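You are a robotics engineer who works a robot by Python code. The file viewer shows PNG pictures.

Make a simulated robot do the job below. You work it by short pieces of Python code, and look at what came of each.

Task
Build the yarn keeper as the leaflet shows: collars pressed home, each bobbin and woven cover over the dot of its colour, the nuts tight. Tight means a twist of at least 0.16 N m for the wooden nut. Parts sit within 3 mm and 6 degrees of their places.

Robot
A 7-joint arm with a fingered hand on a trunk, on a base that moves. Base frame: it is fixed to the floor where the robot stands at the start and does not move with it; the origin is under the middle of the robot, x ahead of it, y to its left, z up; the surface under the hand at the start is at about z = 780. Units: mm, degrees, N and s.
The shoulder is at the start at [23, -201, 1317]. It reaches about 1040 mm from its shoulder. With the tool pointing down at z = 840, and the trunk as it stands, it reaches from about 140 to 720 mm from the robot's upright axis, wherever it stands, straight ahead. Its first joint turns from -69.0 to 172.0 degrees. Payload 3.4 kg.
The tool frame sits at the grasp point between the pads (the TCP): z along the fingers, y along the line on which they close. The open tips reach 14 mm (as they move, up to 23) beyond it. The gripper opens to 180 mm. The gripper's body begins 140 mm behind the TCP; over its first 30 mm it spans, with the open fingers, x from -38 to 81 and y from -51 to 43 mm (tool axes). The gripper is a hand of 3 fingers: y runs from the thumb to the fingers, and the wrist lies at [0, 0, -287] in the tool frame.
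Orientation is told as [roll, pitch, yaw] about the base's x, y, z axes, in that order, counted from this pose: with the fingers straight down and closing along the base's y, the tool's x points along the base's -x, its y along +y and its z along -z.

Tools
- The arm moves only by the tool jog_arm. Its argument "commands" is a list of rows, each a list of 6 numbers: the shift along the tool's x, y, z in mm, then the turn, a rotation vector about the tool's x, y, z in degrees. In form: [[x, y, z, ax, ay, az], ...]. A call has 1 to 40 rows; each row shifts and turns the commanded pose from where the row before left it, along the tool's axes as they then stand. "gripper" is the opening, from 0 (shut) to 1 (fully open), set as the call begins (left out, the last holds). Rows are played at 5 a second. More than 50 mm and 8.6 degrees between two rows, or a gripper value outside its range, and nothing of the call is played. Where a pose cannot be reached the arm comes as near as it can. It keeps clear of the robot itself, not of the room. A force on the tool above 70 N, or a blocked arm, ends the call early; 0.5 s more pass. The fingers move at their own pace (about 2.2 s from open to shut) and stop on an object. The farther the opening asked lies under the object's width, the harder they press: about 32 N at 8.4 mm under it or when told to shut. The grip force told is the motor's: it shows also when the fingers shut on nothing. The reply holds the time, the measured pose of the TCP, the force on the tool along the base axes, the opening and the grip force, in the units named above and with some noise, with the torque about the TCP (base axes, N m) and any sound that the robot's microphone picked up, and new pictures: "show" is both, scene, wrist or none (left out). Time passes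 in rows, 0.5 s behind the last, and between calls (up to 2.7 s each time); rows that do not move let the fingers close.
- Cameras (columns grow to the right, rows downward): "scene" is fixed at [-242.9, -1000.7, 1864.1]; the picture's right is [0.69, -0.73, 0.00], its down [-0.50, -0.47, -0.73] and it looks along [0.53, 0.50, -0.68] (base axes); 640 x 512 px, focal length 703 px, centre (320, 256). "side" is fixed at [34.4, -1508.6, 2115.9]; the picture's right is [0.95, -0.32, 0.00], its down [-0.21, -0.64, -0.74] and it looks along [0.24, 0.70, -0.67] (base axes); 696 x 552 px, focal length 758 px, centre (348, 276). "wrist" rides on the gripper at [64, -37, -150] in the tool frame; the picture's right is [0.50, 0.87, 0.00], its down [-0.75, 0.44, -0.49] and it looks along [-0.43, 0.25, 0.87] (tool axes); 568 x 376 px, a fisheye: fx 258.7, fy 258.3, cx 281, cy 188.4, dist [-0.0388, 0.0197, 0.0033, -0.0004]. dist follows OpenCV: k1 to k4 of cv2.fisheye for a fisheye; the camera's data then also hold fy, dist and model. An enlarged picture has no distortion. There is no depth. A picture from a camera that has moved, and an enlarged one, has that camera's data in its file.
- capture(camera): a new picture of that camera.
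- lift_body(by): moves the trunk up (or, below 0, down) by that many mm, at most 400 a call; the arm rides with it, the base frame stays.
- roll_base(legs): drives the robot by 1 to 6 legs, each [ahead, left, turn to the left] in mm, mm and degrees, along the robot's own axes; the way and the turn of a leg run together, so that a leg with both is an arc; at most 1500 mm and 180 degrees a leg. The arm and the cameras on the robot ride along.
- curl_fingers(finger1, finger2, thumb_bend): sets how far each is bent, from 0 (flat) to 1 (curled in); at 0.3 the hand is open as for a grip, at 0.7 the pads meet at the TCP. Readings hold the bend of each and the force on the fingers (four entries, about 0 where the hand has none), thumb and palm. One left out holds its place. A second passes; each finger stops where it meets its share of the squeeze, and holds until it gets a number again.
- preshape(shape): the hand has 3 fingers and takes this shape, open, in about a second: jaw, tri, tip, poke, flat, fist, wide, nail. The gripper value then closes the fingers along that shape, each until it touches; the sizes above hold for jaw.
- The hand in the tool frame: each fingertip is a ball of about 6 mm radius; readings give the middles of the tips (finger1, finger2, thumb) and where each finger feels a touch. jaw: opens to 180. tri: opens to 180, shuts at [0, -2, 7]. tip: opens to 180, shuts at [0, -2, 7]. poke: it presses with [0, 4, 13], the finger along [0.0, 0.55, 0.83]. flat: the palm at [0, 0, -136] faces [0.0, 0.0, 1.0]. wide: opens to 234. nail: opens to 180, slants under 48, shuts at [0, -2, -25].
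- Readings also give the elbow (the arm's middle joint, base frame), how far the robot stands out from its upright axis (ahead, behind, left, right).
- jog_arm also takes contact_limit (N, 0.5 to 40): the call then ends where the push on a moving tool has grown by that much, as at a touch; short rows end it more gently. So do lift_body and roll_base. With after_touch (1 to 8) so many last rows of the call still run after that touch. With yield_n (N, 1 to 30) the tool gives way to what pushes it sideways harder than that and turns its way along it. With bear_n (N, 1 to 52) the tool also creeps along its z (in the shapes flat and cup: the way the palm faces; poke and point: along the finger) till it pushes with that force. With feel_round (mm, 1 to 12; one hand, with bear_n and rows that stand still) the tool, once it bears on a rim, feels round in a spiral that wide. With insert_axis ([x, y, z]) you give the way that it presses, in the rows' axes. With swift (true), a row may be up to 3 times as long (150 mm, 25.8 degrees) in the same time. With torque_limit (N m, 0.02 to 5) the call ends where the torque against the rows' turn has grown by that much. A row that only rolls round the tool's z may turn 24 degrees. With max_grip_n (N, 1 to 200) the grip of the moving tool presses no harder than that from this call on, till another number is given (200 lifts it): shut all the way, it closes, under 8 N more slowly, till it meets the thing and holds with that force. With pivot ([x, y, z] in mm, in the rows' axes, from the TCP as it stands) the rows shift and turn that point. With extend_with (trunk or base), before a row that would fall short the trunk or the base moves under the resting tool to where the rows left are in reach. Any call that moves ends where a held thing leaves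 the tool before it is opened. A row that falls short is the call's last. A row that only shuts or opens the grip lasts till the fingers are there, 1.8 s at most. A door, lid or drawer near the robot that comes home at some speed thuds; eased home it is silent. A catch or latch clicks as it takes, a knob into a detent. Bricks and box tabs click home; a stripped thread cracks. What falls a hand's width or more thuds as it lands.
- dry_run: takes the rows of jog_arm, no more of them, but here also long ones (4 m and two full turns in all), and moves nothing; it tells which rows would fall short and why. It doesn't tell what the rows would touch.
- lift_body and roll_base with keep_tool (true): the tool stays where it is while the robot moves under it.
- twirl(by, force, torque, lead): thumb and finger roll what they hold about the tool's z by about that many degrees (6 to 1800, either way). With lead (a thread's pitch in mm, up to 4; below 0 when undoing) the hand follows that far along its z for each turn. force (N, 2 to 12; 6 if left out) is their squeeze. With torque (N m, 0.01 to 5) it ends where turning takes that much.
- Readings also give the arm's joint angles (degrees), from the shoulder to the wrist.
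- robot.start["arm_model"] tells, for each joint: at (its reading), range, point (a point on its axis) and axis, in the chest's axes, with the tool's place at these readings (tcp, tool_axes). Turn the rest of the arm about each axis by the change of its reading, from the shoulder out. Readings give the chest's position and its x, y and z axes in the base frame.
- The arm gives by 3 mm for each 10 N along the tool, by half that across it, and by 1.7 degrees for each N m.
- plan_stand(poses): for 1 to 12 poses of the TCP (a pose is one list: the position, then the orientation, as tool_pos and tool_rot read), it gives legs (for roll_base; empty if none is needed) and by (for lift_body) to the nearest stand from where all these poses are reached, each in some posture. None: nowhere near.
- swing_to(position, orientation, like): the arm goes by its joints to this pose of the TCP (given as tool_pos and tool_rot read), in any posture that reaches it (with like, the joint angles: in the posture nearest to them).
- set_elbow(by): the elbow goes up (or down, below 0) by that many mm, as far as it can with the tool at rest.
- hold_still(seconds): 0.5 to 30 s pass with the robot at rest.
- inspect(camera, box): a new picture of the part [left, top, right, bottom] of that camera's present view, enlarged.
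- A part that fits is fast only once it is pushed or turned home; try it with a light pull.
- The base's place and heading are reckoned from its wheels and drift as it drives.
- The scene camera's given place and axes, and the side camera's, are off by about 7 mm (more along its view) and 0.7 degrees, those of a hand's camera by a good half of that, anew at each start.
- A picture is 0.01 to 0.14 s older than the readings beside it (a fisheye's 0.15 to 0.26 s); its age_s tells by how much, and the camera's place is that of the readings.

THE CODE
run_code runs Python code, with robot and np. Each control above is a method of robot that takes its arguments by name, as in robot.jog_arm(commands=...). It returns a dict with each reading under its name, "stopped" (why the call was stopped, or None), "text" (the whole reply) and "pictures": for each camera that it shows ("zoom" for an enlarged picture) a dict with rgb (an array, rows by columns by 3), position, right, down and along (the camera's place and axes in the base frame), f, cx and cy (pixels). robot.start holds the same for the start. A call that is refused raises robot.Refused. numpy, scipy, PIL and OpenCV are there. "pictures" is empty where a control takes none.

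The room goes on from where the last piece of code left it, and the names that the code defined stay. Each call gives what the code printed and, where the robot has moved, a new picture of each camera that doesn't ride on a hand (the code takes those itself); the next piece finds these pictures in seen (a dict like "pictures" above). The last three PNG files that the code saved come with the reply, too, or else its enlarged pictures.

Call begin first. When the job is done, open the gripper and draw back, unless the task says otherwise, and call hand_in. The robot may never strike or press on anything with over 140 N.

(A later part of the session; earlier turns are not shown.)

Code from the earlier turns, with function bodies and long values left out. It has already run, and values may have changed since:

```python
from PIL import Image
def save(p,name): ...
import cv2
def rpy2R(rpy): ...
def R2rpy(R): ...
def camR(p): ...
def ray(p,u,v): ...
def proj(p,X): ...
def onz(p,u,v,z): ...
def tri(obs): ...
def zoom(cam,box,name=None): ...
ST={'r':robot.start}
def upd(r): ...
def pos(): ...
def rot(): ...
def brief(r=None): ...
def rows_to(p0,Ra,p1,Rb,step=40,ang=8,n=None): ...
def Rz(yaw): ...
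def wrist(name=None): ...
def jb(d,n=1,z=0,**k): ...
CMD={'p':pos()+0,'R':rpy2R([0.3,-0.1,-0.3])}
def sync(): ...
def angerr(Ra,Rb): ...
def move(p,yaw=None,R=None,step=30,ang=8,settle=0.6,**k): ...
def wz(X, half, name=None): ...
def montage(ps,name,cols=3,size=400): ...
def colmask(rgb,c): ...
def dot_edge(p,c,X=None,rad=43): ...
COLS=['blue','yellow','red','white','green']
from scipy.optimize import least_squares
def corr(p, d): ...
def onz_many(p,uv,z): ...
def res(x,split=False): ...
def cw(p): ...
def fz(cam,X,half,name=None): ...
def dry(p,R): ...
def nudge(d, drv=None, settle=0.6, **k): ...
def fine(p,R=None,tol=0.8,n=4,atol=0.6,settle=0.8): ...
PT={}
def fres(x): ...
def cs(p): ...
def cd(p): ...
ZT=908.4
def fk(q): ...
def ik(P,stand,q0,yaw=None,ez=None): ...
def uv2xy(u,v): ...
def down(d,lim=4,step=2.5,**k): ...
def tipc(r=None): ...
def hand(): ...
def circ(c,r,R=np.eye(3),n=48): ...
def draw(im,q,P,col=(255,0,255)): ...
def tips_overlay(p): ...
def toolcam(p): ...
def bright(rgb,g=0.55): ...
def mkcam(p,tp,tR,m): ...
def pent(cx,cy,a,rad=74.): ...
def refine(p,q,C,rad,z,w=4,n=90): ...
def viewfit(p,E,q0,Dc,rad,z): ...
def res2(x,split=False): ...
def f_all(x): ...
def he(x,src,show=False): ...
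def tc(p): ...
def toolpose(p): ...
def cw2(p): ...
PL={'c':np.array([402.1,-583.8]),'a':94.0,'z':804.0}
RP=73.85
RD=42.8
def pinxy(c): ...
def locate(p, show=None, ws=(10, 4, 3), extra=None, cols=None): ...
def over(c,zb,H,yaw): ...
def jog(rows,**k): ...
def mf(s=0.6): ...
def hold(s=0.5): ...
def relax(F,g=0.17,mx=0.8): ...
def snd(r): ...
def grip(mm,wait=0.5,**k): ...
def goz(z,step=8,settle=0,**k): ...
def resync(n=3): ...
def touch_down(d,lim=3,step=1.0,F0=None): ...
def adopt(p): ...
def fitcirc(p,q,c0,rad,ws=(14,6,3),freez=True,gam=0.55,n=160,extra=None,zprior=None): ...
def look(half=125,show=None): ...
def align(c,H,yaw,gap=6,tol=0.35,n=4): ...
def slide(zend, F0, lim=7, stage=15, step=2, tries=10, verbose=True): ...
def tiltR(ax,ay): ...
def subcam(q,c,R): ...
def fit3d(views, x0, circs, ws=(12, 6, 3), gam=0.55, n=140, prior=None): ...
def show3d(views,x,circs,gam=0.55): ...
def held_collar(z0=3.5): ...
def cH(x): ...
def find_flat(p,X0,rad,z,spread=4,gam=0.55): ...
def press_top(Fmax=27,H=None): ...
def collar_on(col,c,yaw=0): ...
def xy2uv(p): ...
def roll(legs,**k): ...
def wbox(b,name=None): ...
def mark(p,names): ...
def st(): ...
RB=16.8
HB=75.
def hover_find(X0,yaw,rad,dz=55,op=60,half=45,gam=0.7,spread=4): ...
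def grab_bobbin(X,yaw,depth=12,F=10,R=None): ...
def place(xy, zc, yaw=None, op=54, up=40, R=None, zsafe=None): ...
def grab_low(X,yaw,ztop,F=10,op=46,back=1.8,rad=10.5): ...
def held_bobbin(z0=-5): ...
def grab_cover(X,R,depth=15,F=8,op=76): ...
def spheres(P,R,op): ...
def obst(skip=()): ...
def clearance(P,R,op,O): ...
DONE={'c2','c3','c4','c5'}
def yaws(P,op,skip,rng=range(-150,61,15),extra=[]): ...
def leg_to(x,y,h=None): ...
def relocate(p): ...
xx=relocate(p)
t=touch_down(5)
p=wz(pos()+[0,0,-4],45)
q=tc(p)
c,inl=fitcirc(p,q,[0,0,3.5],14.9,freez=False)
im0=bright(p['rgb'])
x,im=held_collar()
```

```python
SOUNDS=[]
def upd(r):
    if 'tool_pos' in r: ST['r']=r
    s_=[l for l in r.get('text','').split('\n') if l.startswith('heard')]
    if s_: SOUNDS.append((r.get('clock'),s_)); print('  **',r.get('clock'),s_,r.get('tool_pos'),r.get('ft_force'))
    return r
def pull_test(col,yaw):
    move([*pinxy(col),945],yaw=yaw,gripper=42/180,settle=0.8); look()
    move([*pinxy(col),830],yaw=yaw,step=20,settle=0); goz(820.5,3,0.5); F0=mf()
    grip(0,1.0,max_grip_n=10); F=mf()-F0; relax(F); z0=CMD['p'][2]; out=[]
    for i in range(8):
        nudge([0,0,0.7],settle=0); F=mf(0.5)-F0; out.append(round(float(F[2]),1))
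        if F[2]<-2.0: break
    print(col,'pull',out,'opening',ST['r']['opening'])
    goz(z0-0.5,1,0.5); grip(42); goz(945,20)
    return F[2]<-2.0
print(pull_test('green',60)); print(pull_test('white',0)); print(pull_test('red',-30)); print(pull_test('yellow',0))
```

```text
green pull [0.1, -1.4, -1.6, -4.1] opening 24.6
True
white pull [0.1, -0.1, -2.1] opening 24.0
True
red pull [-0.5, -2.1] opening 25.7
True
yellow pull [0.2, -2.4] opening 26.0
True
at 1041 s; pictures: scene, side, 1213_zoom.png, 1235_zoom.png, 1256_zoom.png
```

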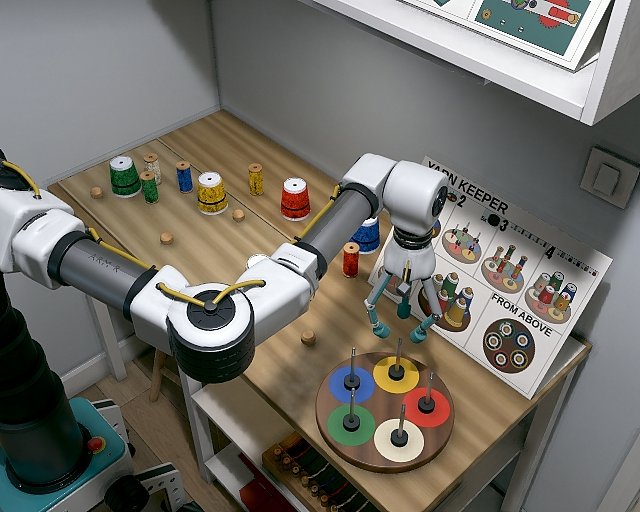

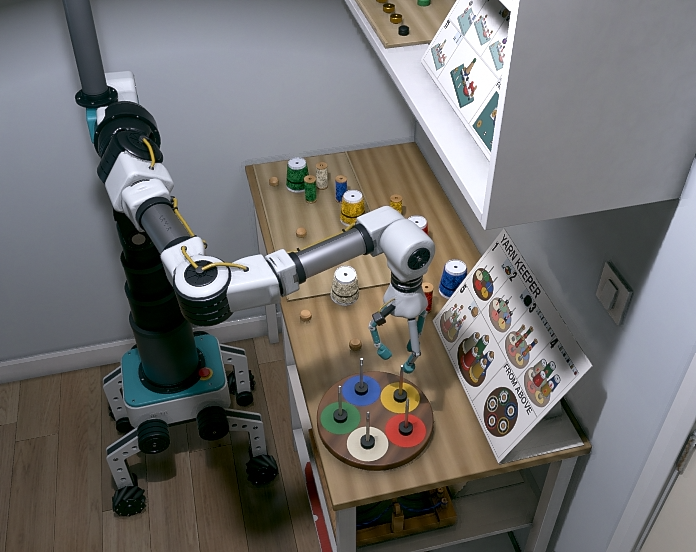

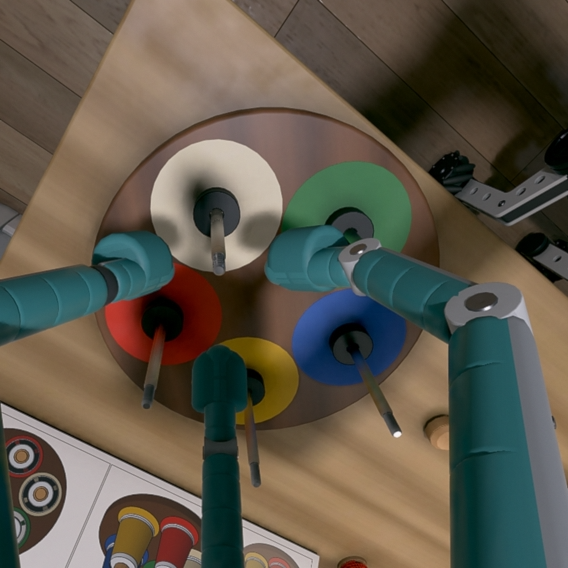

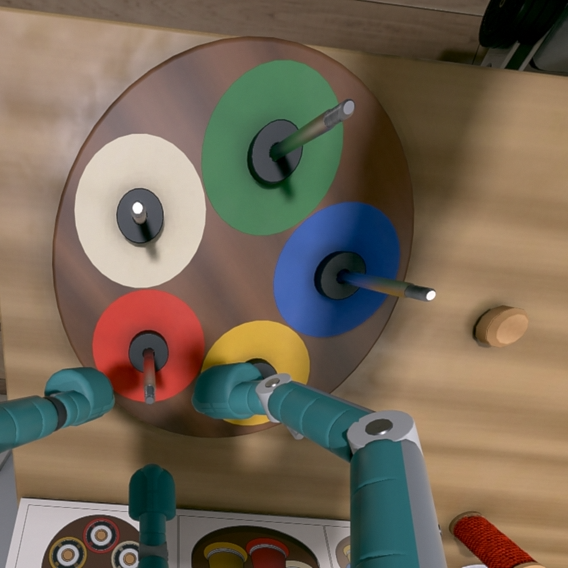

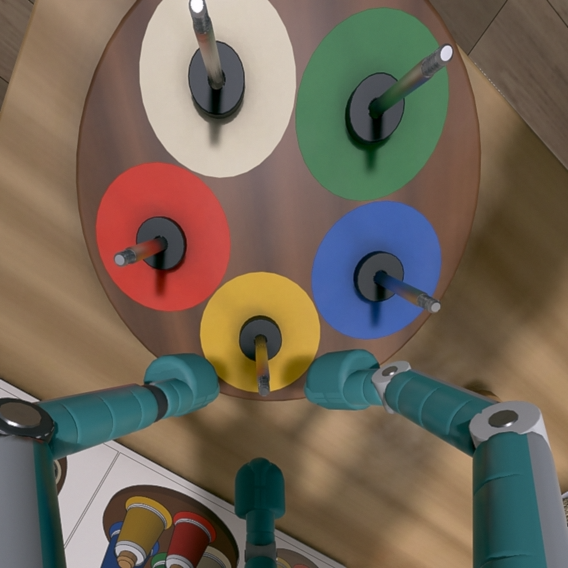

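```python
def update_plate(half=120):
    p=wz([*PL['c'],804],half); P,R,x,inl=locate(p)
    if inl>100:
        P0,R0_=toolpose(p)
        # express the plate in the frame of the readings
        dR=R0_@R.T; c=dR@(np.r_[PL['c'],PL['z']]-P)+P0
        PL['c']=c[:2].copy(); PL['a']-=float(x[5]); print('plate now',PL['c'],PL['a'],'x',x,inl)
    else: print('plate not found',x,inl)
    return p
hold(0.5); update_plate()
def refine_outer(im,q,rad,z,w,n=140,thr=0.3):
    imf=cv2.GaussianBlur(im.astype(np.float32),(0,0),1.0)
    a=np.linspace(0,2*np.pi,n,endpoint=False); dirs=np.c_[np.cos(a),np.sin(a),0*a]
    c=np.r_[0,0,z]; u0=proj(q,c+rad*dirs); nn=proj(q,c+(rad+1)*dirs)-u0; nn/=np.linalg.norm(nn,axis=1)[:,None]
    s=np.arange(-w,w+.01,0.25); P=u0[:,None]+nn[:,None]*s[None,:,None]
    V=cv2.remap(imf,P[...,0].astype(np.float32),P[...,1].astype(np.float32),cv2.INTER_LINEAR)
    g=np.linalg.norm(V[:,2:]-V[:,:-2],axis=2); out=[]
    H,W=im.shape[:2]
    for i in range(n):
        if not(w+2<u0[i,0]<W-w-3 and w+2<u0[i,1]<H-w-3): continue
        gi=g[i]; pk=np.where((gi[1:-1]>=gi[:-2])&(gi[1:-1]>gi[2:])&(gi[1:-1]>max(2.5,thr*gi.max())))[0]+1
        if len(pk): out.append(u0[i]+nn[i]*s[1:-1][pk[-1]])
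    return np.array(out).reshape(-1,2)
def fit3d(views,x0,circs,ws=(12,6,3),gam=0.55,n=140,prior=None):
    # circs: (radius, offset[, dmin[, dmax[, 'outer']]])
    x=np.array(x0,float); ims=[{'rgb':bright(p['rgb'],gam)} for p,q in views]
    for w in ws:
        R=tiltR(*x[3:5]); E=[]
        for im,(p,q) in zip(ims,views):
            sq=subcam(q,x[:3],R); Ev=[]
            for cc in circs:
                e=refine_outer(im['rgb'],sq,cc[0],cc[1],w=w*1.5,n=n) if len(cc)>4 else refine(im,sq,np.zeros(2),cc[0],cc[1],w=w,n=n)
                if len(cc)>2 and len(e):
                    Pm=onz_many(sq,e,cc[1])[:,:2]; d=sq['position'][:2]/np.linalg.norm(sq['position'][:2]); dd=(Pm@d)/np.linalg.norm(Pm,axis=1)
                    e=e[(dd>cc[2])&(dd<(cc[3] if len(cc)>3 else 2))]
                Ev.append(e)
            E.append(Ev)
        def f(x):
            R=tiltR(*x[3:5]); o=[]
            for Ev,(p,q) in zip(E,views):
                sq=subcam(q,x[:3],R)
                for e,cc in zip(Ev,circs):
                    if len(e): o.append(np.linalg.norm(onz_many(sq,e,cc[1])[:,:2],axis=1)-cc[0])
            if prior is not None: o.append((x-np.array(x0))*np.array(prior))
            return np.concatenate(o)
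        s=least_squares(f,x,loss='cauchy',f_scale=0.35 if w>7 else 0.12); x=s.x
    return x,int((np.abs(s.fun)<0.15).sum())
def held_bobbin(z0=-5):
    p=wz(pos()+[0,0,-12],52); q=tc(p); c0=tipc()[0]; V=[(p,q)]; best=None
    cc=[(RB,0,-2,0.2),(RB,3,0.6),(4.5,0,0.2),(RB,HB,0.4,2,'outer')]
    for ax,ay in ((0,0),(2,0),(-2,0),(0,2),(0,-2)):
        x0=[c0[0],c0[1],z0,ax,ay]
        x,inl=fit3d(V,x0,cc,ws=(12,6,3),gam=0.7,prior=[0.02,0.02,0.3,0.01,0.01])
        if best is None or inl>best[1]: best=(x,inl)
    x,inl=best; H=x[:3]+tiltR(*x[3:5])@[0,0,HB]
    print('bobbin in hand',x,inl,'tips',c0,'bottom',H)
    return x,H,show3d(V,x,[(RB,0),(RB,HB),(4.5,0)],0.7)
DR=np.array([3.7,1,0])
for n in ('rbob','ybob','rcov','bcov','wcov','ycov','n1','n2','n3','n4'): PT[n]=PT[n]+DR
for n in ('wbob','gbob','bbob','gcov','n5'): PT[n]=PT[n]+[1,6,0]
X0=PT['rbob'].copy(); X0[2]=855
move([X0[0]-40,X0[1],945],yaw=-15,gripper=54/180,settle=0.5); resync()
X,im,p=hover_find(X0,-15,RB,op=54); st()
Image.fromarray(im).save('a.png'); w=wrist('b.png')
```

```text
plate now [ 405.53 -582.82] 93.9099552940673 x [ 0.32  0.14  1.1  -0.11  0.01 -0.04] 498
found [ 641.42 -298.32  855.  ] 63
q [66.9, 43.6, -58.6, 84.7, 70.5, -101.3, -44.1] elbow [289.6, -396.6, 1143.1] out [729.0, 271.0, 261.0, 537.0] chest z 1252.8
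at 1047 s; pictures: scene, side, a.png, b.png
```

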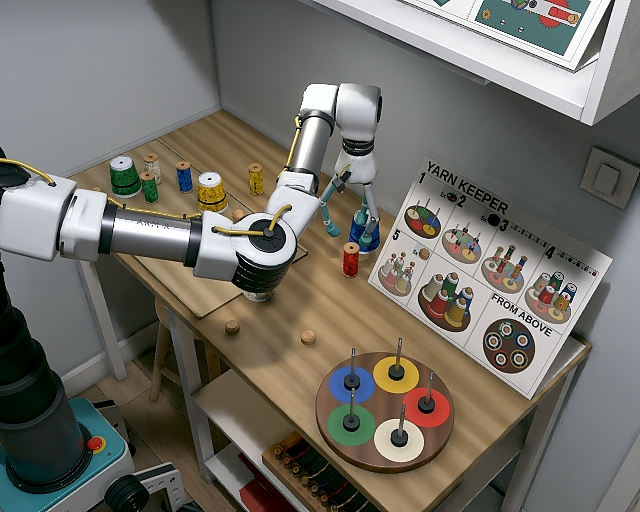

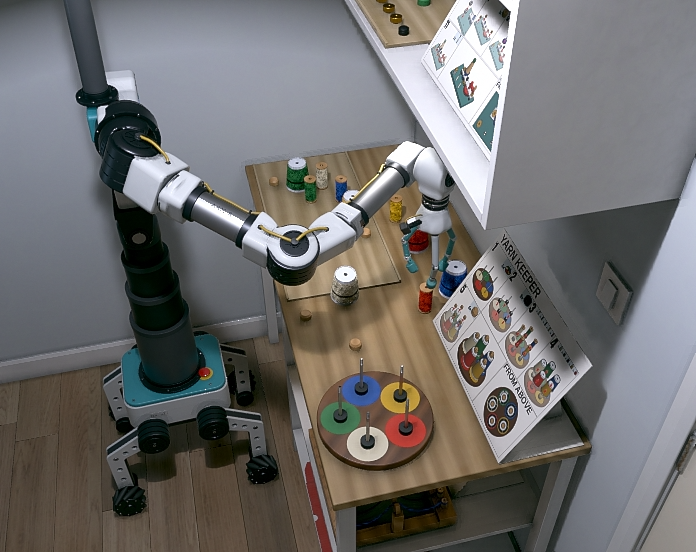

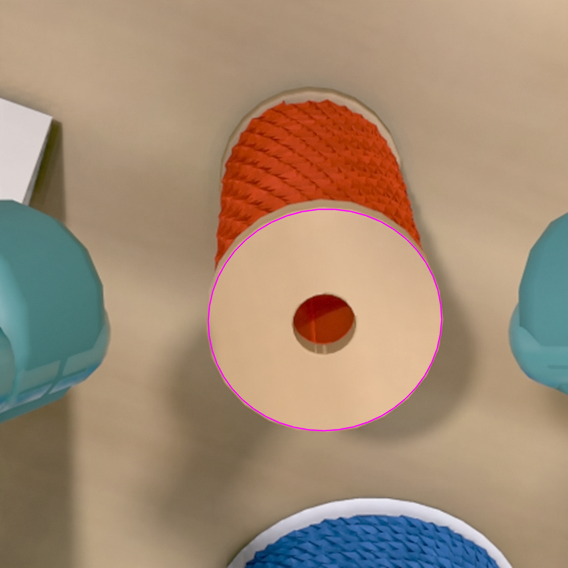

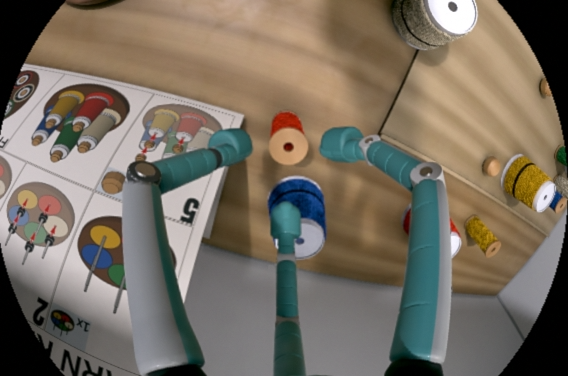

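```python
def held_ok(lo,hi):
    r=ST['r']; f=r['finger forces']; return lo<2*tipc()[1]-7<hi and min(f[0],f[1],f[4])>2
ok,im2=grab_bobbin(X,-15,F=12); 
assert held_ok(28,38)
goz(CMD['p'][2]+12,4); move(CMD['p']+[-10,0,60],step=15,settle=0); move([560,-320,1000],step=25,settle=0)
move([*pinxy('red'),998],yaw=-70,settle=1.0); resync(); st(); hand()
x,H,im=held_bobbin(); Image.fromarray(np.hstack([im2,im])).save('a.png')
```

```text
before closing [ 0.99 -2.28 -5.  ] 151
tips [[18.9, 11.5, 6.3], [-17.6, 10.0, 7.0], [0.1, -17.5, 7.7]] centre [0.99 2.52] 20.03762657439506 [6.3 7.  7.7] forces [8.6, 8.1, 0.0] [0.1, 8.2, 0.1] touch [[15.8, 9.5, 7.5], [-12.8, 7.5, 7.3], [0.4, -15.6, 6.7]] open 28.4 ff 8.7
q [66.7, 78.4, -54.1, 80.8, 82.7, -100.3, -22.7] elbow [106.0, -513.6, 1229.1] out [544.0, 273.0, 260.0, 727.0] chest z 1256.9
tips [[18.9, 11.5, 6.3], [-16.1, 10.1, 7.9], [0.1, -17.5, 7.7]] centre [1.75 2.02] 19.59313870056505 [6.3 7.9 7.7] forces [12.2, 10.6, 0.0] [0.1, 9.6, 0.0] touch [[16.0, 10.7, 6.8], [-13.3, 8.7, 7.3], [0.7, -14.4, 6.5]] open 27.5 ff 12.3
bobbin in hand [ 1.37  2.98 -6.86  2.45  0.5 ] 180 tips [1.75 2.02] bottom [ 2.02 -0.23 68.07]
at 1063 s; pictures: scene, side, a.png
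```

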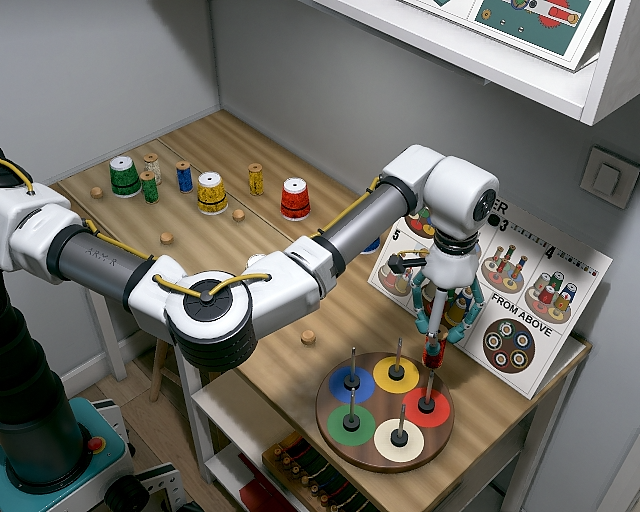

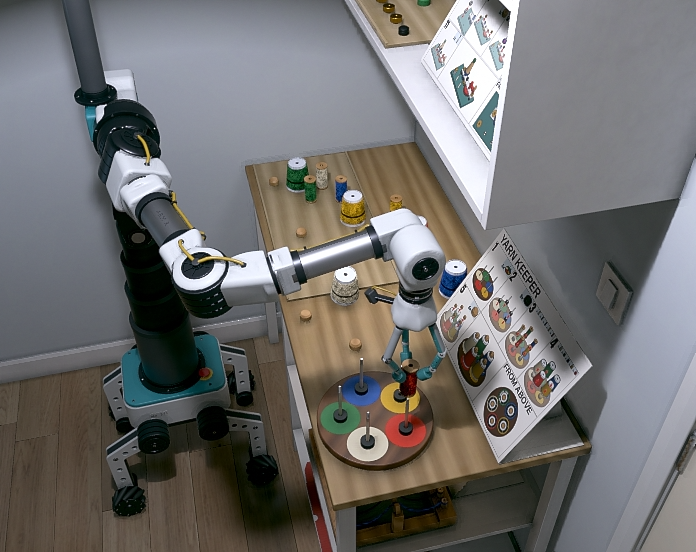

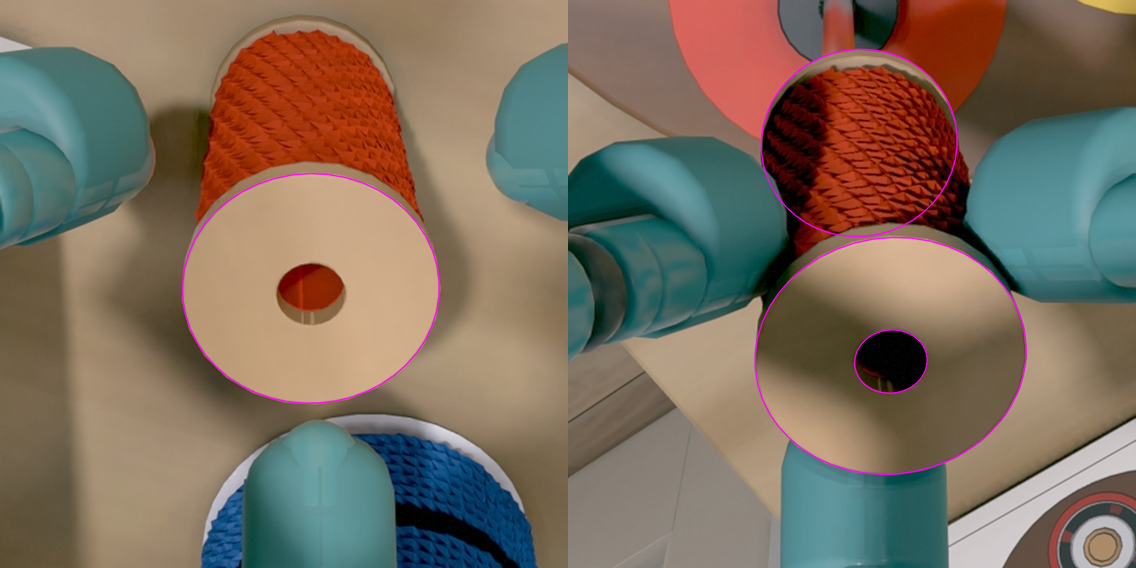

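```python
def alignR(c,H,Rt,gap=6,tol=0.5,n=4):
    tgt=np.r_[pinxy(c),ZT+gap]
    for i in range(n):
        P,R,x,inl,ok=look()
        if not ok: return False
        e=P+R@H-tgt; ae=angerr(R,Rt); print(' align err',e,'ang',round(ae,2),'x',x[:3],inl)
        if np.hypot(e[0],e[1])<tol and abs(e[2])<2 and ae<1.0: return True
        if i==n-1: break
        Rn=Rt if ae>0.7 else R
        move(tgt-Rn@H,R=Rn,step=8,ang=3,settle=0.8)
    return np.hypot(e[0],e[1])<1.0
def bobbin_on(col,x,H,yaw):
    Rt=Rz(yaw)@tiltR(*x[3:5]).T
    if not alignR(col,H,Rt): print('not aligned'); return False
    F0=mf(); zt=ZT+H[2]
    if not slide(zt-11,F0,lim=3.5,step=1.0,stage=20,tries=0): return False
    if not slide(816+H[2]+5,F0,lim=4,step=1.5,stage=17): return False
    t=touch_down(10,lim=3,F0=F0); print('bottom',t,CMD['p'],'bobbin foot z',CMD['p'][2]-H[2],mf()-F0)
    if not t: return False
    nudge([0,0,0.5],settle=0); grip(50); goz(945,12,0.5); DONE.add(col[0]+'bob'); return True
print(bobbin_on('red',x,H,-70))
a=fz('scene',np.r_[PL['c'],850],70,'b.png')
```

```text
align err [ 0.01  4.65 14.36] ang 2.68 x [0.72 0.28 0.97] 545
 align err [ 0.34  0.15 -0.15] ang 0.46 x [1.61 0.42 0.96] 512
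 slide [(965.5, [0.1, 0.2, -0.2], False)]
 slide [(948.5, [0.0, 0.2, 0.1], False), (931.5, [-0.2, 0.4, -0.3], False), (914.5, [0.2, 0.4, 0.2], False), (897.5, [0.3, 1.6, 0.3], False), (889.1, [0.5, 0.4, 0.2], False)]
bottom True [ 451.28 -641.79  884.9 ] bobbin foot z 816.8290525187208 [ 0.32 -0.19  1.95]
True
at 1094 s; pictures: scene, side, b.png
```

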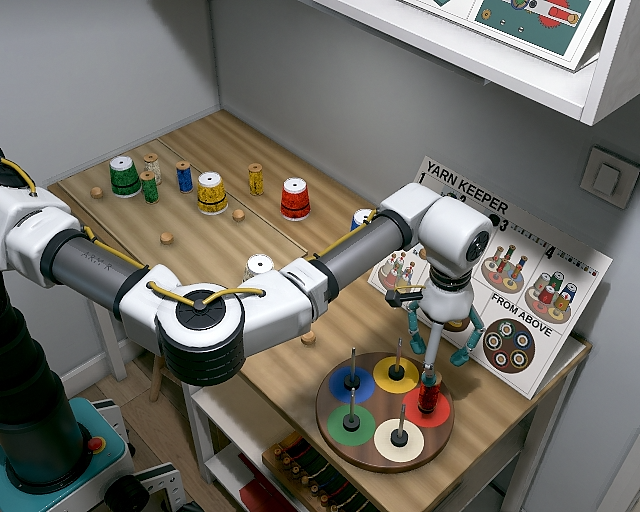

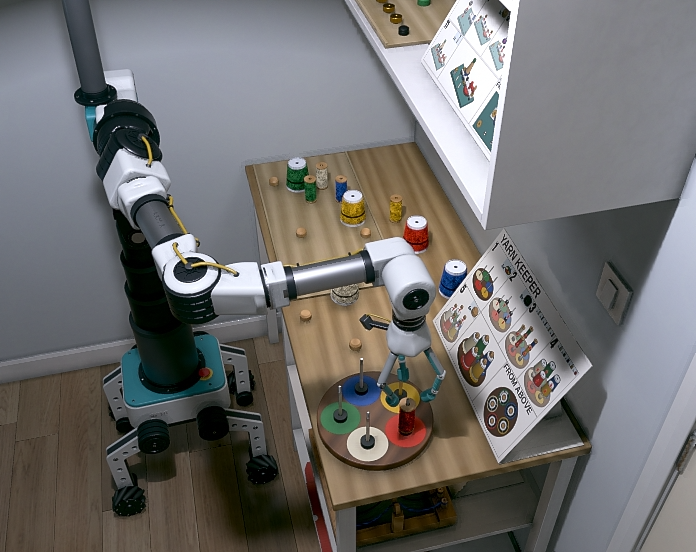

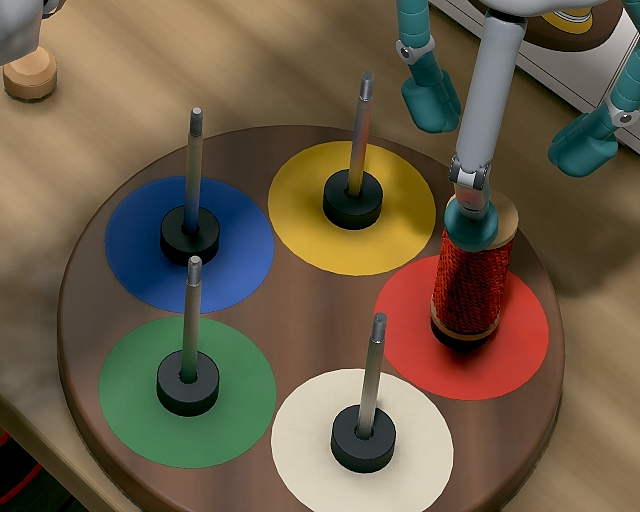

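```python
def grab_bobbin(X,yaw,depth=12,F=12,op=54):
    R=Rz(yaw)
    move([X[0],X[1],X[2]+22],R=R,step=10,gripper=op/180,settle=0.5)
    r=down(22+depth-7,lim=4,step=3)
    if r['stopped']:
        F_=mf(); print('stopped on the way down',CMD['p'],F_)
        if np.linalg.norm(F_)<1.2 and CMD['p'][2]-(X[2]-depth+7)>1: down(CMD['p'][2]-(X[2]-depth+7),lim=4,step=2)
    hold(0.5)
    for i in range(2):
        p=wz(X,55); q=tc(p); c,inl=fitcirc(p,q,[0,0,7-depth],RB,gam=0.7,freez=False); print('before closing',c,inl)
        e=c[:2]-[0,1.0]
        if inl<50 or np.hypot(*e)>5 or np.hypot(*e)<0.8 or i==1: break
        nudge(CMD['R']@np.r_[e,0])
    im=bright(p['rgb'],0.7); draw(im,q,circ(c,RB))
    if inl<50 or np.hypot(*e)>3 or CMD['p'][2]>X[2]: print('NOT closing'); return False,im
    grip(0,1.2,max_grip_n=F); hand()
    return held_ok(28,38),im
def fetch_bobbin(n,yaw,col,yawp,via=None):
    X0=PT[n].copy(); X0[2]=855 if X0[2]<859 else 863
    print('clearance',clearance(X0-[0,0,5],Rz(yaw),54,obst([n])))
    move([500,-250,950],yaw=yaw,gripper=54/180,settle=0)
    move([X0[0]-15,X0[1]-15,945],yaw=yaw,settle=0.5); resync()
    X,im,p=hover_find(X0,yaw,RB,op=54); st()
    ok,im2=grab_bobbin(X,yaw)
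    if not ok:
        Image.fromarray(np.hstack([im,im2])).save('a.png'); return None
    goz(CMD['p'][2]+12,4); goz(970,20); move([500,-250,1000],step=25,settle=0)
    move([*pinxy(col),998],yaw=yawp,settle=1.0); resync(); st()
    x,H,im3=held_bobbin(); Image.fromarray(np.hstack([im2,im3])).save('a.png'); return x,H
print(dry([706,61,850],Rz(-15)))
o=fetch_bobbin('ybob',-15,'yellow',0)
```

```text
every row is in reach
fingertips at the last pose, as now bent (base frame): [[684.0, 80.0, 840.0], [736.0, 67.0, 841.0], [698.0, 28.0, 841.0]]
clearance (40.1, 'ycov')
found [703.43  63.5  855.  ] 85
q [79.4, 3.6, -76.7, 59.5, 72.8, -94.6, -24.4] elbow [402.5, -146.7, 1182.5] out [775.0, 269.0, 261.0, 277.0] chest z 1258.2
before closing [ 0.65  0.95 -5.  ] 131
tips [[19.6, 11.0, 7.3], [-17.1, 10.3, 6.5], [0.2, -16.9, 6.0]] centre [1.4  2.96] 19.898754537992083 [7.3 6.5 6. ] forces [11.7, 10.5, 0.0] [0.0, 10.0, 0.1] touch [[15.7, 10.0, 7.2], [-13.2, 9.5, 6.5], [0.6, -14.6, 7.4]] open 27.9 ff 11.8
q [78.3, 78.9, -69.3, 92.6, 87.3, -97.6, -79.8] elbow [108.0, -512.3, 1243.3] out [563.0, 273.0, 261.0, 670.0] chest z 1256.2
bobbin in hand [ 1.46  3.28 -7.    1.73  0.16] 175 tips [2.32 2.26] bottom [ 1.67  1.02 67.96]
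at 1124 s; pictures: scene, side, a.png
```

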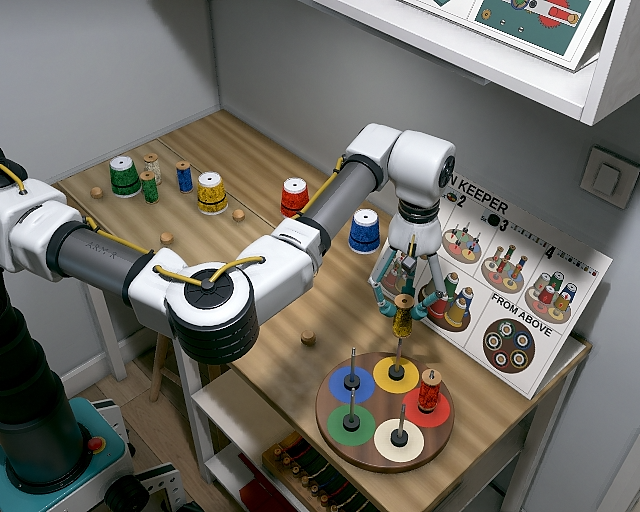

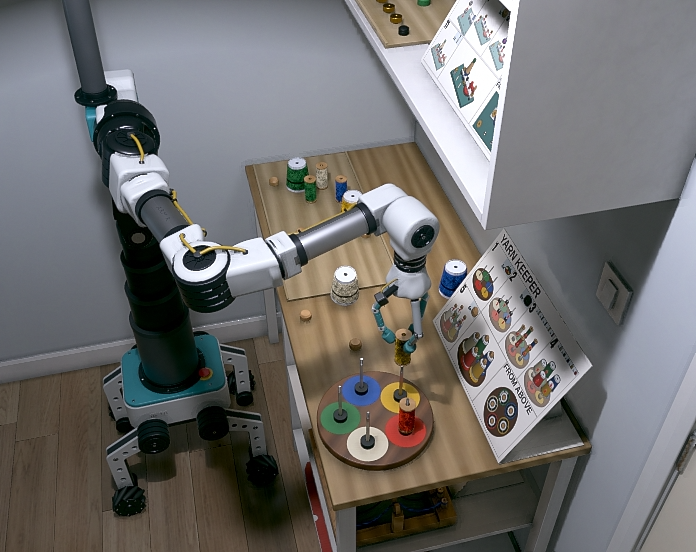

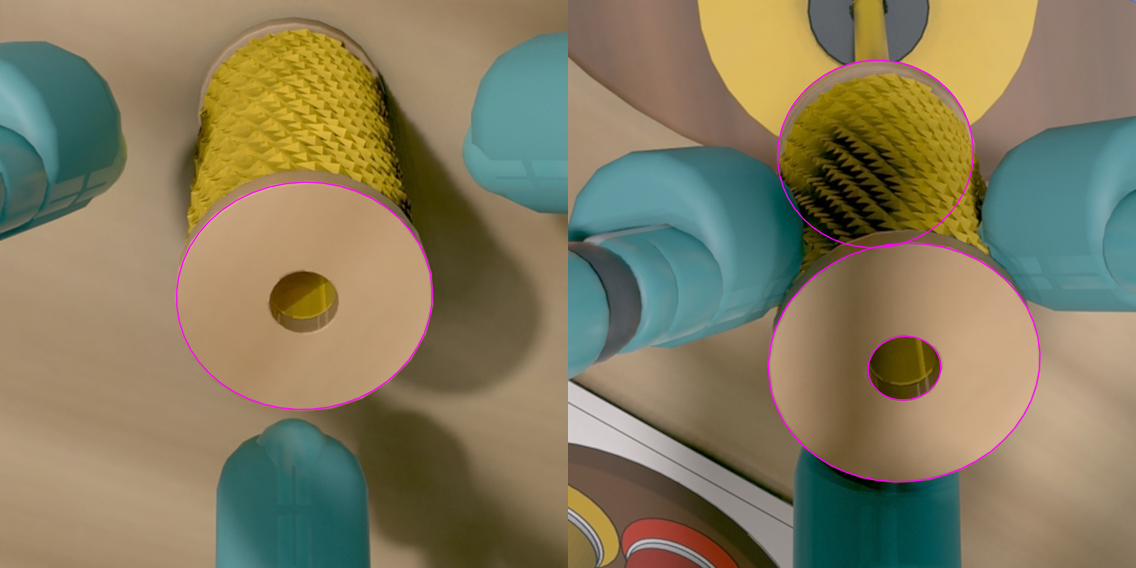

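```python
print(bobbin_on('yellow',*o,0))
a=fz('scene',np.r_[PL['c'],850],70,'b.png')
for n in ('bbob','gbob','wbob'): print(n,PT[n],yaws(PT[n]-[0,0,5],54,[n],range(-90,31,15)))
```

```text
align err [-0.3  -0.81 13.4 ] ang 1.86 x [ 0.98  0.22 -0.13] 518
 align err [-1.11  1.45  0.98] ang 0.4 x [1.29 0.75 0.16] 497
 align err [ 0.82  0.18 -0.61] ang 0.37 x [1.59 0.79 1.09] 501
 align err [ 0.05  0.37 -0.08] ang 0.39 x [2.16 0.29 0.37] 498
 slide [(965.4, [-0.3, -0.5, -0.1], False)]
 slide [(948.4, [0.1, -0.2, -0.2], False), (931.4, [-0.5, -1.0, 0.0], False), (914.4, [0.1, -2.3, 1.2], False), (897.4, [-1.3, -2.1, 1.1], False), (889.0, [-0.2, -0.8, 0.1], False)]
bottom True [ 475.49 -559.16  886.3 ] bobbin foot z 818.3374883550442 [ 0.57 -1.59  0.11]
True
bbob [586. 186. 863.] [(-90, 14.8, 'gbob'), (-75, 25.2, 'gbob'), (-60, 18.5, 'wbob'), (-45, 13.2, 'wbob'), (-30, 14.6, 'wbob'), (-15, 10.1, 'ycov'), (0, 5.3, 'ycov'), (15, 7.2, 'ycov'), (30, 14.8, 'gbob')]
gbob [506. 216. 863.] [(-90, 0.9, 'wbob'), (-75, 7.6, 'gcov'), (-60, -0.1, 'gcov'), (-45, -1.4, 'gcov'), (-30, 4.5, 'gcov'), (-15, 14.1, 'wbob'), (0, 3.6, 'wbob'), (15, -1.6, 'wbob'), (30, 0.9, 'wbob')]
wbob [556. 271. 863.] [(-90, -5.1, 'gcov'), (-75, 7.1, 'gcov'), (-60, 3.6, 'gbob'), (-45, -1.6, 'gbob'), (-30, 0.9, 'gbob'), (-15, -8.4, 'gcov'), (0, -15.9, 'gcov'), (15, -14.4, 'gcov'), (30, -5.1, 'gcov')]
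at 1157 s; pictures: scene, side, b.png
```

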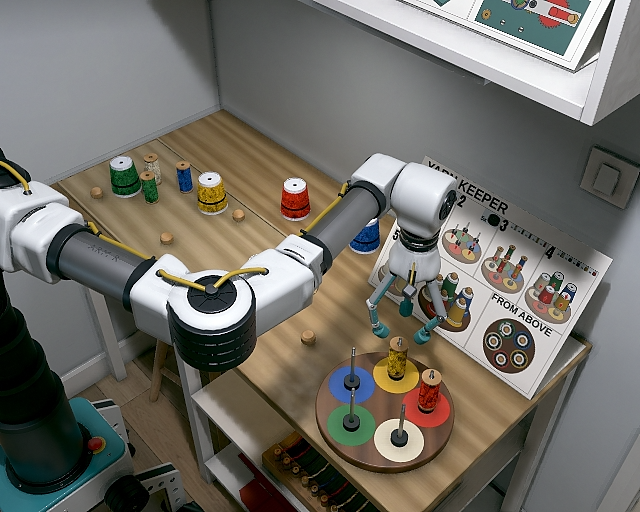

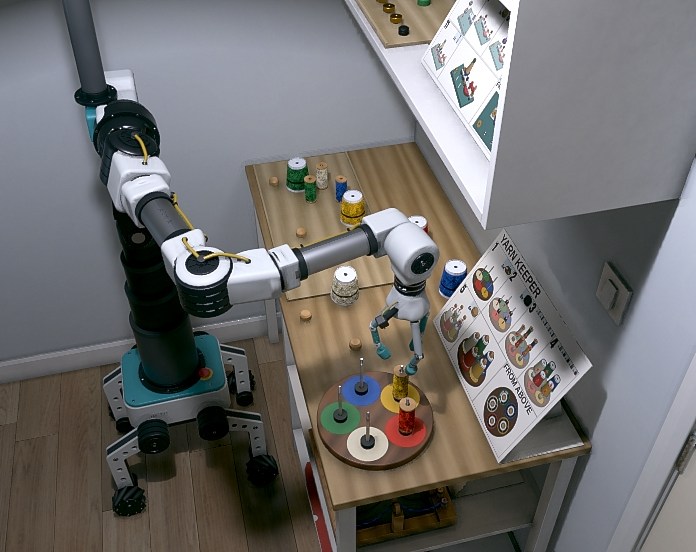

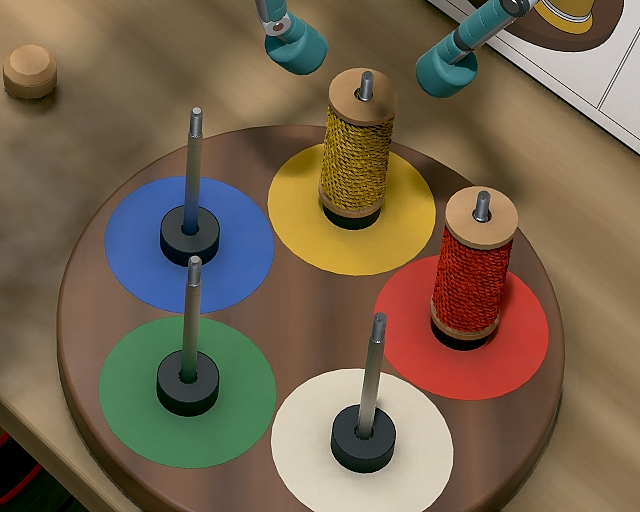

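```python
def seat(d,F0,lim=3,fz=1.5):
    zend=CMD['p'][2]-d
    for i in range(10):
        rem=CMD['p'][2]-zend
        if rem<0.3: return False
        r=down(rem,lim=lim,step=1.0); F=mf(0.5)-F0
        if F[2]>fz+0.6*np.hypot(F[0],F[1]): return True
        relax(F)
        if r['stopped']:
            nudge([0,0,-1.0],settle=0); F=mf(0.5)-F0
            if F[2]>fz+0.6*np.hypot(F[0],F[1]): return True
    return False
def bobbin_on(col,x,H,yaw):
    Rt=Rz(yaw)@tiltR(*x[3:5]).T
    if not alignR(col,H,Rt): print('not aligned'); return False
    F0=mf(); zt=ZT+H[2]
    if not slide(zt-11,F0,lim=3.5,step=1.0,stage=20,tries=0): return False
    if not slide(816+H[2]+5,F0,lim=4,step=1.5,stage=14): return False
    t=seat(11,F0); print('bottom',t,CMD['p'],'bobbin foot z',CMD['p'][2]-H[2],mf()-F0)
    if not t: return False
    nudge([0,0,0.8],settle=0); grip(50); goz(945,12,0.5); DONE.add(col[0]+'bob'); return True
print(dry([586,186,858],Rz(-75)))
o=fetch_bobbin('bbob',-75,'blue',0)
```

```text
every row is in reach
fingertips at the last pose, as now bent (base frame): [[595.0, 218.0, 851.0], [609.0, 166.0, 851.0], [556.0, 180.0, 851.0]]
clearance (25.2, 'gbob')
found [585.23 190.56 863.  ] 74
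q [78.8, 1.3, -80.8, 82.2, 75.5, -96.8, 61.0] elbow [400.6, -132.9, 1172.7] out [636.0, 269.0, 261.0, 268.0] chest z 1254.7
before closing [-0.68 -1.16 -5.  ] 70
before closing [ 0.99  0.96 -5.  ] 69
tips [[18.0, 11.0, 6.9], [-16.6, 10.2, 7.3], [-0.3, -19.2, 7.0]] centre [0.93 0.7 ] 19.937778006798673 [6.9 7.3 7. ] forces [10.4, 10.7, 0.0] [0.1, 11.4, 0.0] touch [[15.1, 8.2, 7.3], [-14.3, 7.8, 7.0], [0.0, -14.7, 6.3]] open 27.6 ff 12.4
q [72.9, 90.0, -65.5, 112.0, 91.9, -95.7, -70.8] elbow [36.0, -521.5, 1256.8] out [490.0, 273.0, 261.0, 661.0] chest z 1255.3
bobbin in hand [-0.13 -0.87 -7.04 -0.36  0.43] 173 tips [-0.41 -0.37] bottom [ 0.43 -0.4  67.95]
at 1186 s; pictures: scene, side, a.png
```

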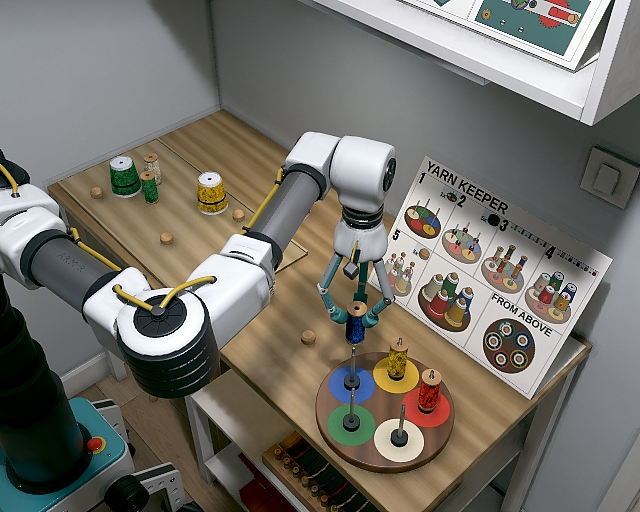

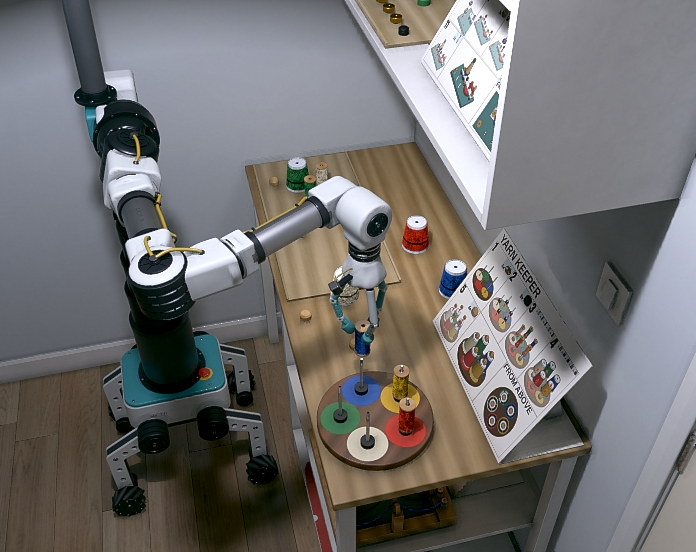

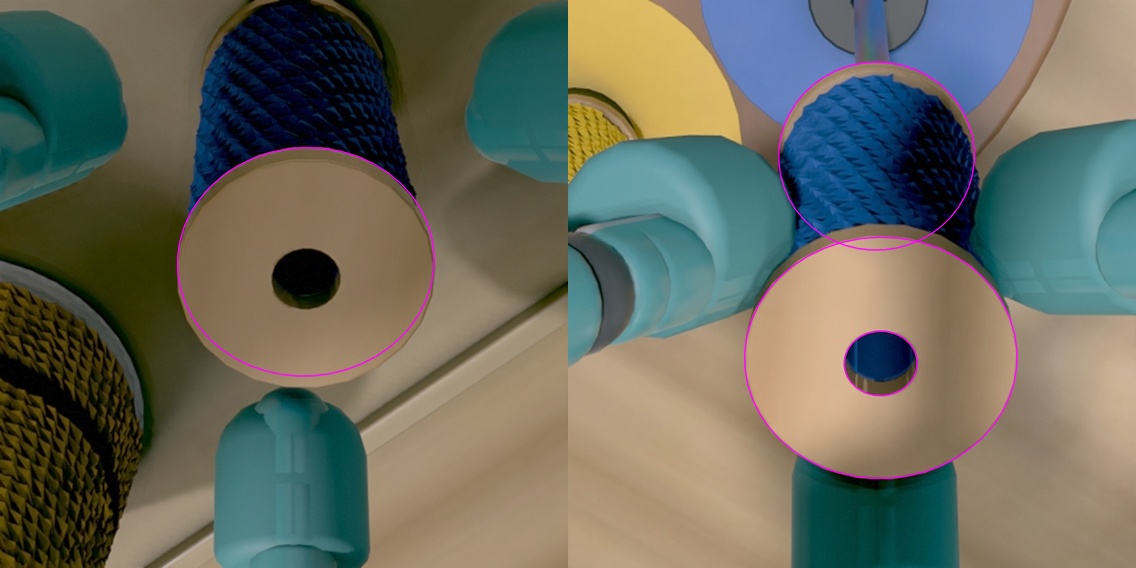

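```python
ok=bobbin_on('blue',*o,0); print(ok)
if ok:
    for n in ('gbob','wbob','gcov','n5'): PT[n]=PT[n]+[-1,4,0]
    o=fetch_bobbin('gbob',-15,'green',50)
```

```text
align err [ 2.24  1.24 17.96] ang 0.96 x [2.16 0.21 0.02] 451
 align err [-1.48 -1.08 -0.72] ang 0.2 x [0.76 0.15 1.21] 444
 align err [-0.16  0.72 -0.48] ang 0.19 x [1.2  0.42 0.2 ] 447
 align err [-0.24  0.33  0.06] ang 0.16 x [0.96 0.26 0.72] 451
 slide [(965.4, [0.1, -0.2, -0.3], False)]
 slide [(951.4, [0.4, -0.1, -0.6], False), (937.4, [-0.3, -0.1, -0.5], False), (923.4, [-0.1, 0.0, 0.0], False), (909.4, [0.3, -0.2, -0.5], False), (895.4, [0.1, -0.3, -0.4], False), (889.0, [-0.0, 0.8, 0.5], False)]
bottom True [ 399.93 -507.85  885.3 ] bobbin foot z 817.3468711032283 [0.38 0.1  2.83]
True
clearance (14.1, 'wbob')
found [500.12 220.92 863.  ] 56
q [80.3, 1.5, -85.3, 95.5, 78.9, -95.3, 15.0] elbow [403.4, -135.6, 1181.5] out [566.0, 269.0, 261.0, 268.0] chest z 1254.2
before closing [ 1.75 -1.78 -5.  ] 112
before closing [-0.35  0.52 -5.  ] 125
tips [[18.7, 10.8, 7.2], [-17.1, 9.5, 7.4], [0.0, -17.7, 7.0]] centre [1.1  1.96] 19.695567403673945 [7.2 7.4 7. ] forces [7.7, 6.9, 0.0] [0.0, 7.4, 0.0] touch [[16.5, 9.4, 7.5], [-12.6, 9.1, 7.1], [2.2, -14.0, 6.8]] open 27.1 ff 8.5
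q [73.6, 100.9, -67.7, 112.9, 94.2, -92.8, -130.4] elbow [-34.0, -518.3, 1274.3] out [424.0, 273.0, 261.0, 711.0] chest z 1249.2
bobbin in hand [ 1.07  1.53 -5.57 -0.26  1.1 ] 186 tips [1.5 2.1] bottom [ 2.51  1.87 69.42]
at 1252 s; pictures: scene, side, a.png
```

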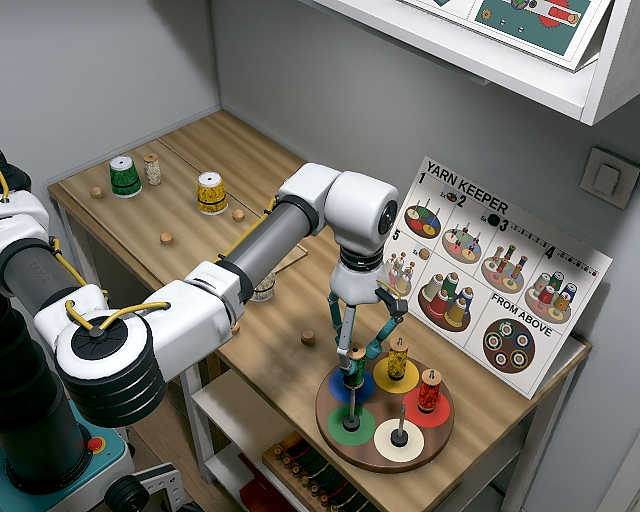

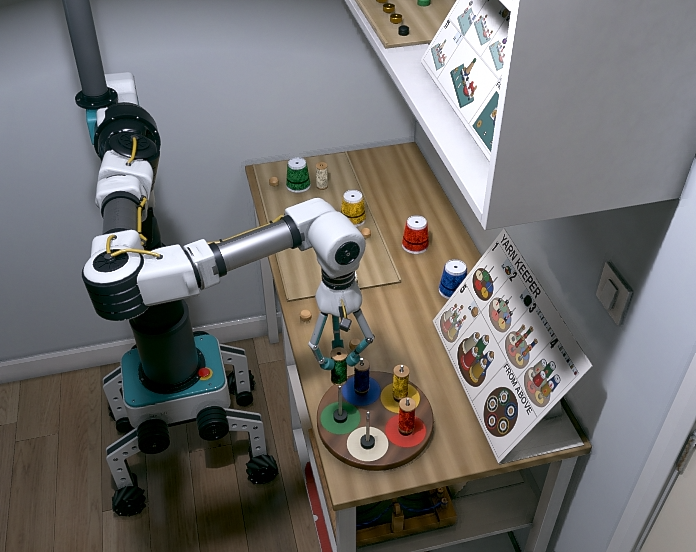

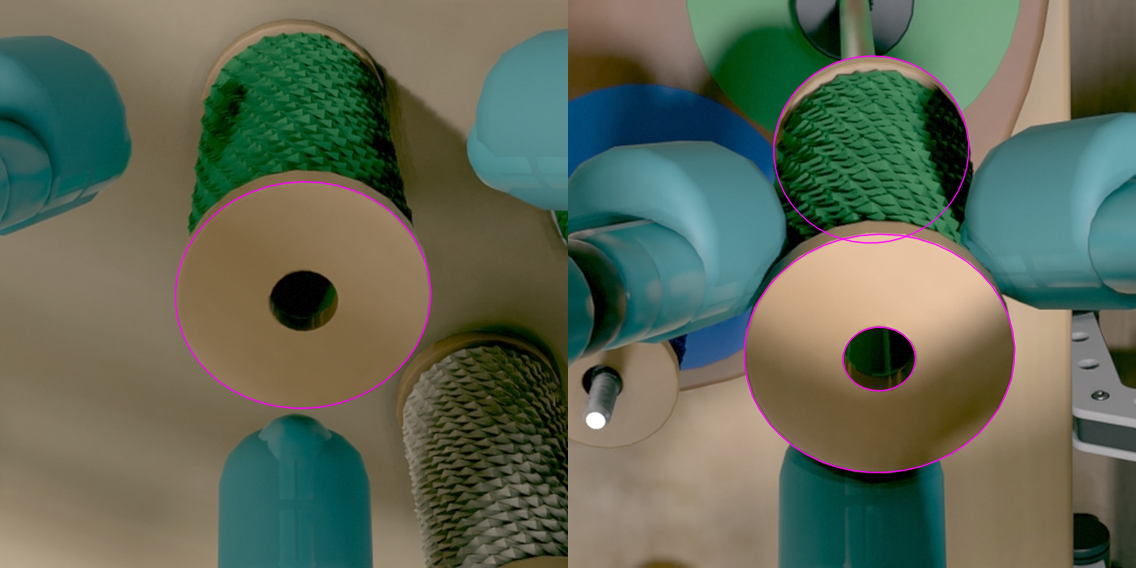

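```python
ok=bobbin_on('green',*o,50); print(ok)
if ok:
    print(yaws(PT['wbob']-[0,0,5],54,['wbob'],range(-90,31,15)))
    o=fetch_bobbin('wbob',-55,'white',-20)
```

```text
align err [-1.03 -0.26 17.91] ang 1.4 x [ 0.86 -0.3   0.41] 404
 align err [ 0.66  1.22 -0.07] ang 0.26 x [ 1.5  -0.17  0.8 ] 406
 align err [ 0.16 -0.05  0.3 ] ang 0.24 x [1.68 0.27 1.66] 399
 slide [(966.8, [0.3, 0.2, -0.1], False)]
 slide [(952.8, [-0.3, 0.3, -0.0], False), (938.8, [-0.6, -0.0, -0.0], False), (924.8, [-0.1, 0.5, 0.0], False), (910.8, [-0.5, 0.2, 0.2], False), (896.8, [-1.3, -0.7, 0.4], False), (890.4, [-0.9, 0.0, 1.0], False)]
bottom True [ 335.91 -565.35  885.7 ] bobbin foot z 816.2824382966824 [0.02 0.31 2.76]
True
[(-90, -5.1, 'gcov'), (-75, 7.1, 'gcov'), (-60, 17.9, 'gcov'), (-45, 14.7, 'gcov'), (-30, 3.2, 'gcov'), (-15, -8.4, 'gcov'), (0, -15.9, 'gcov'), (15, -14.4, 'gcov'), (30, -5.1, 'gcov')]
clearance (21.4, 'gcov')
found [550.22 273.51 863.  ] 55
q [81.2, -10.1, -83.6, 74.9, 77.3, -95.2, 45.9] elbow [396.4, -59.7, 1182.9] out [611.0, 269.0, 316.0, 270.0] chest z 1249.0
before closing [-0.65  0.32 -5.  ] 131
before closing [-0.42  0.54 -5.  ] 134
tips [[16.6, 9.2, 6.9], [-16.5, 9.9, 7.1], [0.5, -19.6, 6.8]] centre [-0.16 -0.33] 19.2798228257029 [6.9 7.1 6.8] forces [10.0, 10.7, 0.1] [0.1, 11.3, 0.0] touch [[15.5, 7.5, 7.0], [-14.2, 7.6, 7.6], [0.4, -16.1, 5.9]] open 30.6 ff 11.9
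q [75.3, 92.7, -67.8, 93.2, 90.6, -95.8, -72.5] elbow [19.4, -522.6, 1255.9] out [470.0, 273.0, 261.0, 764.0] chest z 1249.7
bobbin in hand [-0.27 -1.79 -7.07 -0.58  0.18] 195 tips [ 0.9  -0.99] bottom [-0.04 -1.03 67.93]
at 1318 s; pictures: scene, side, a.png
```

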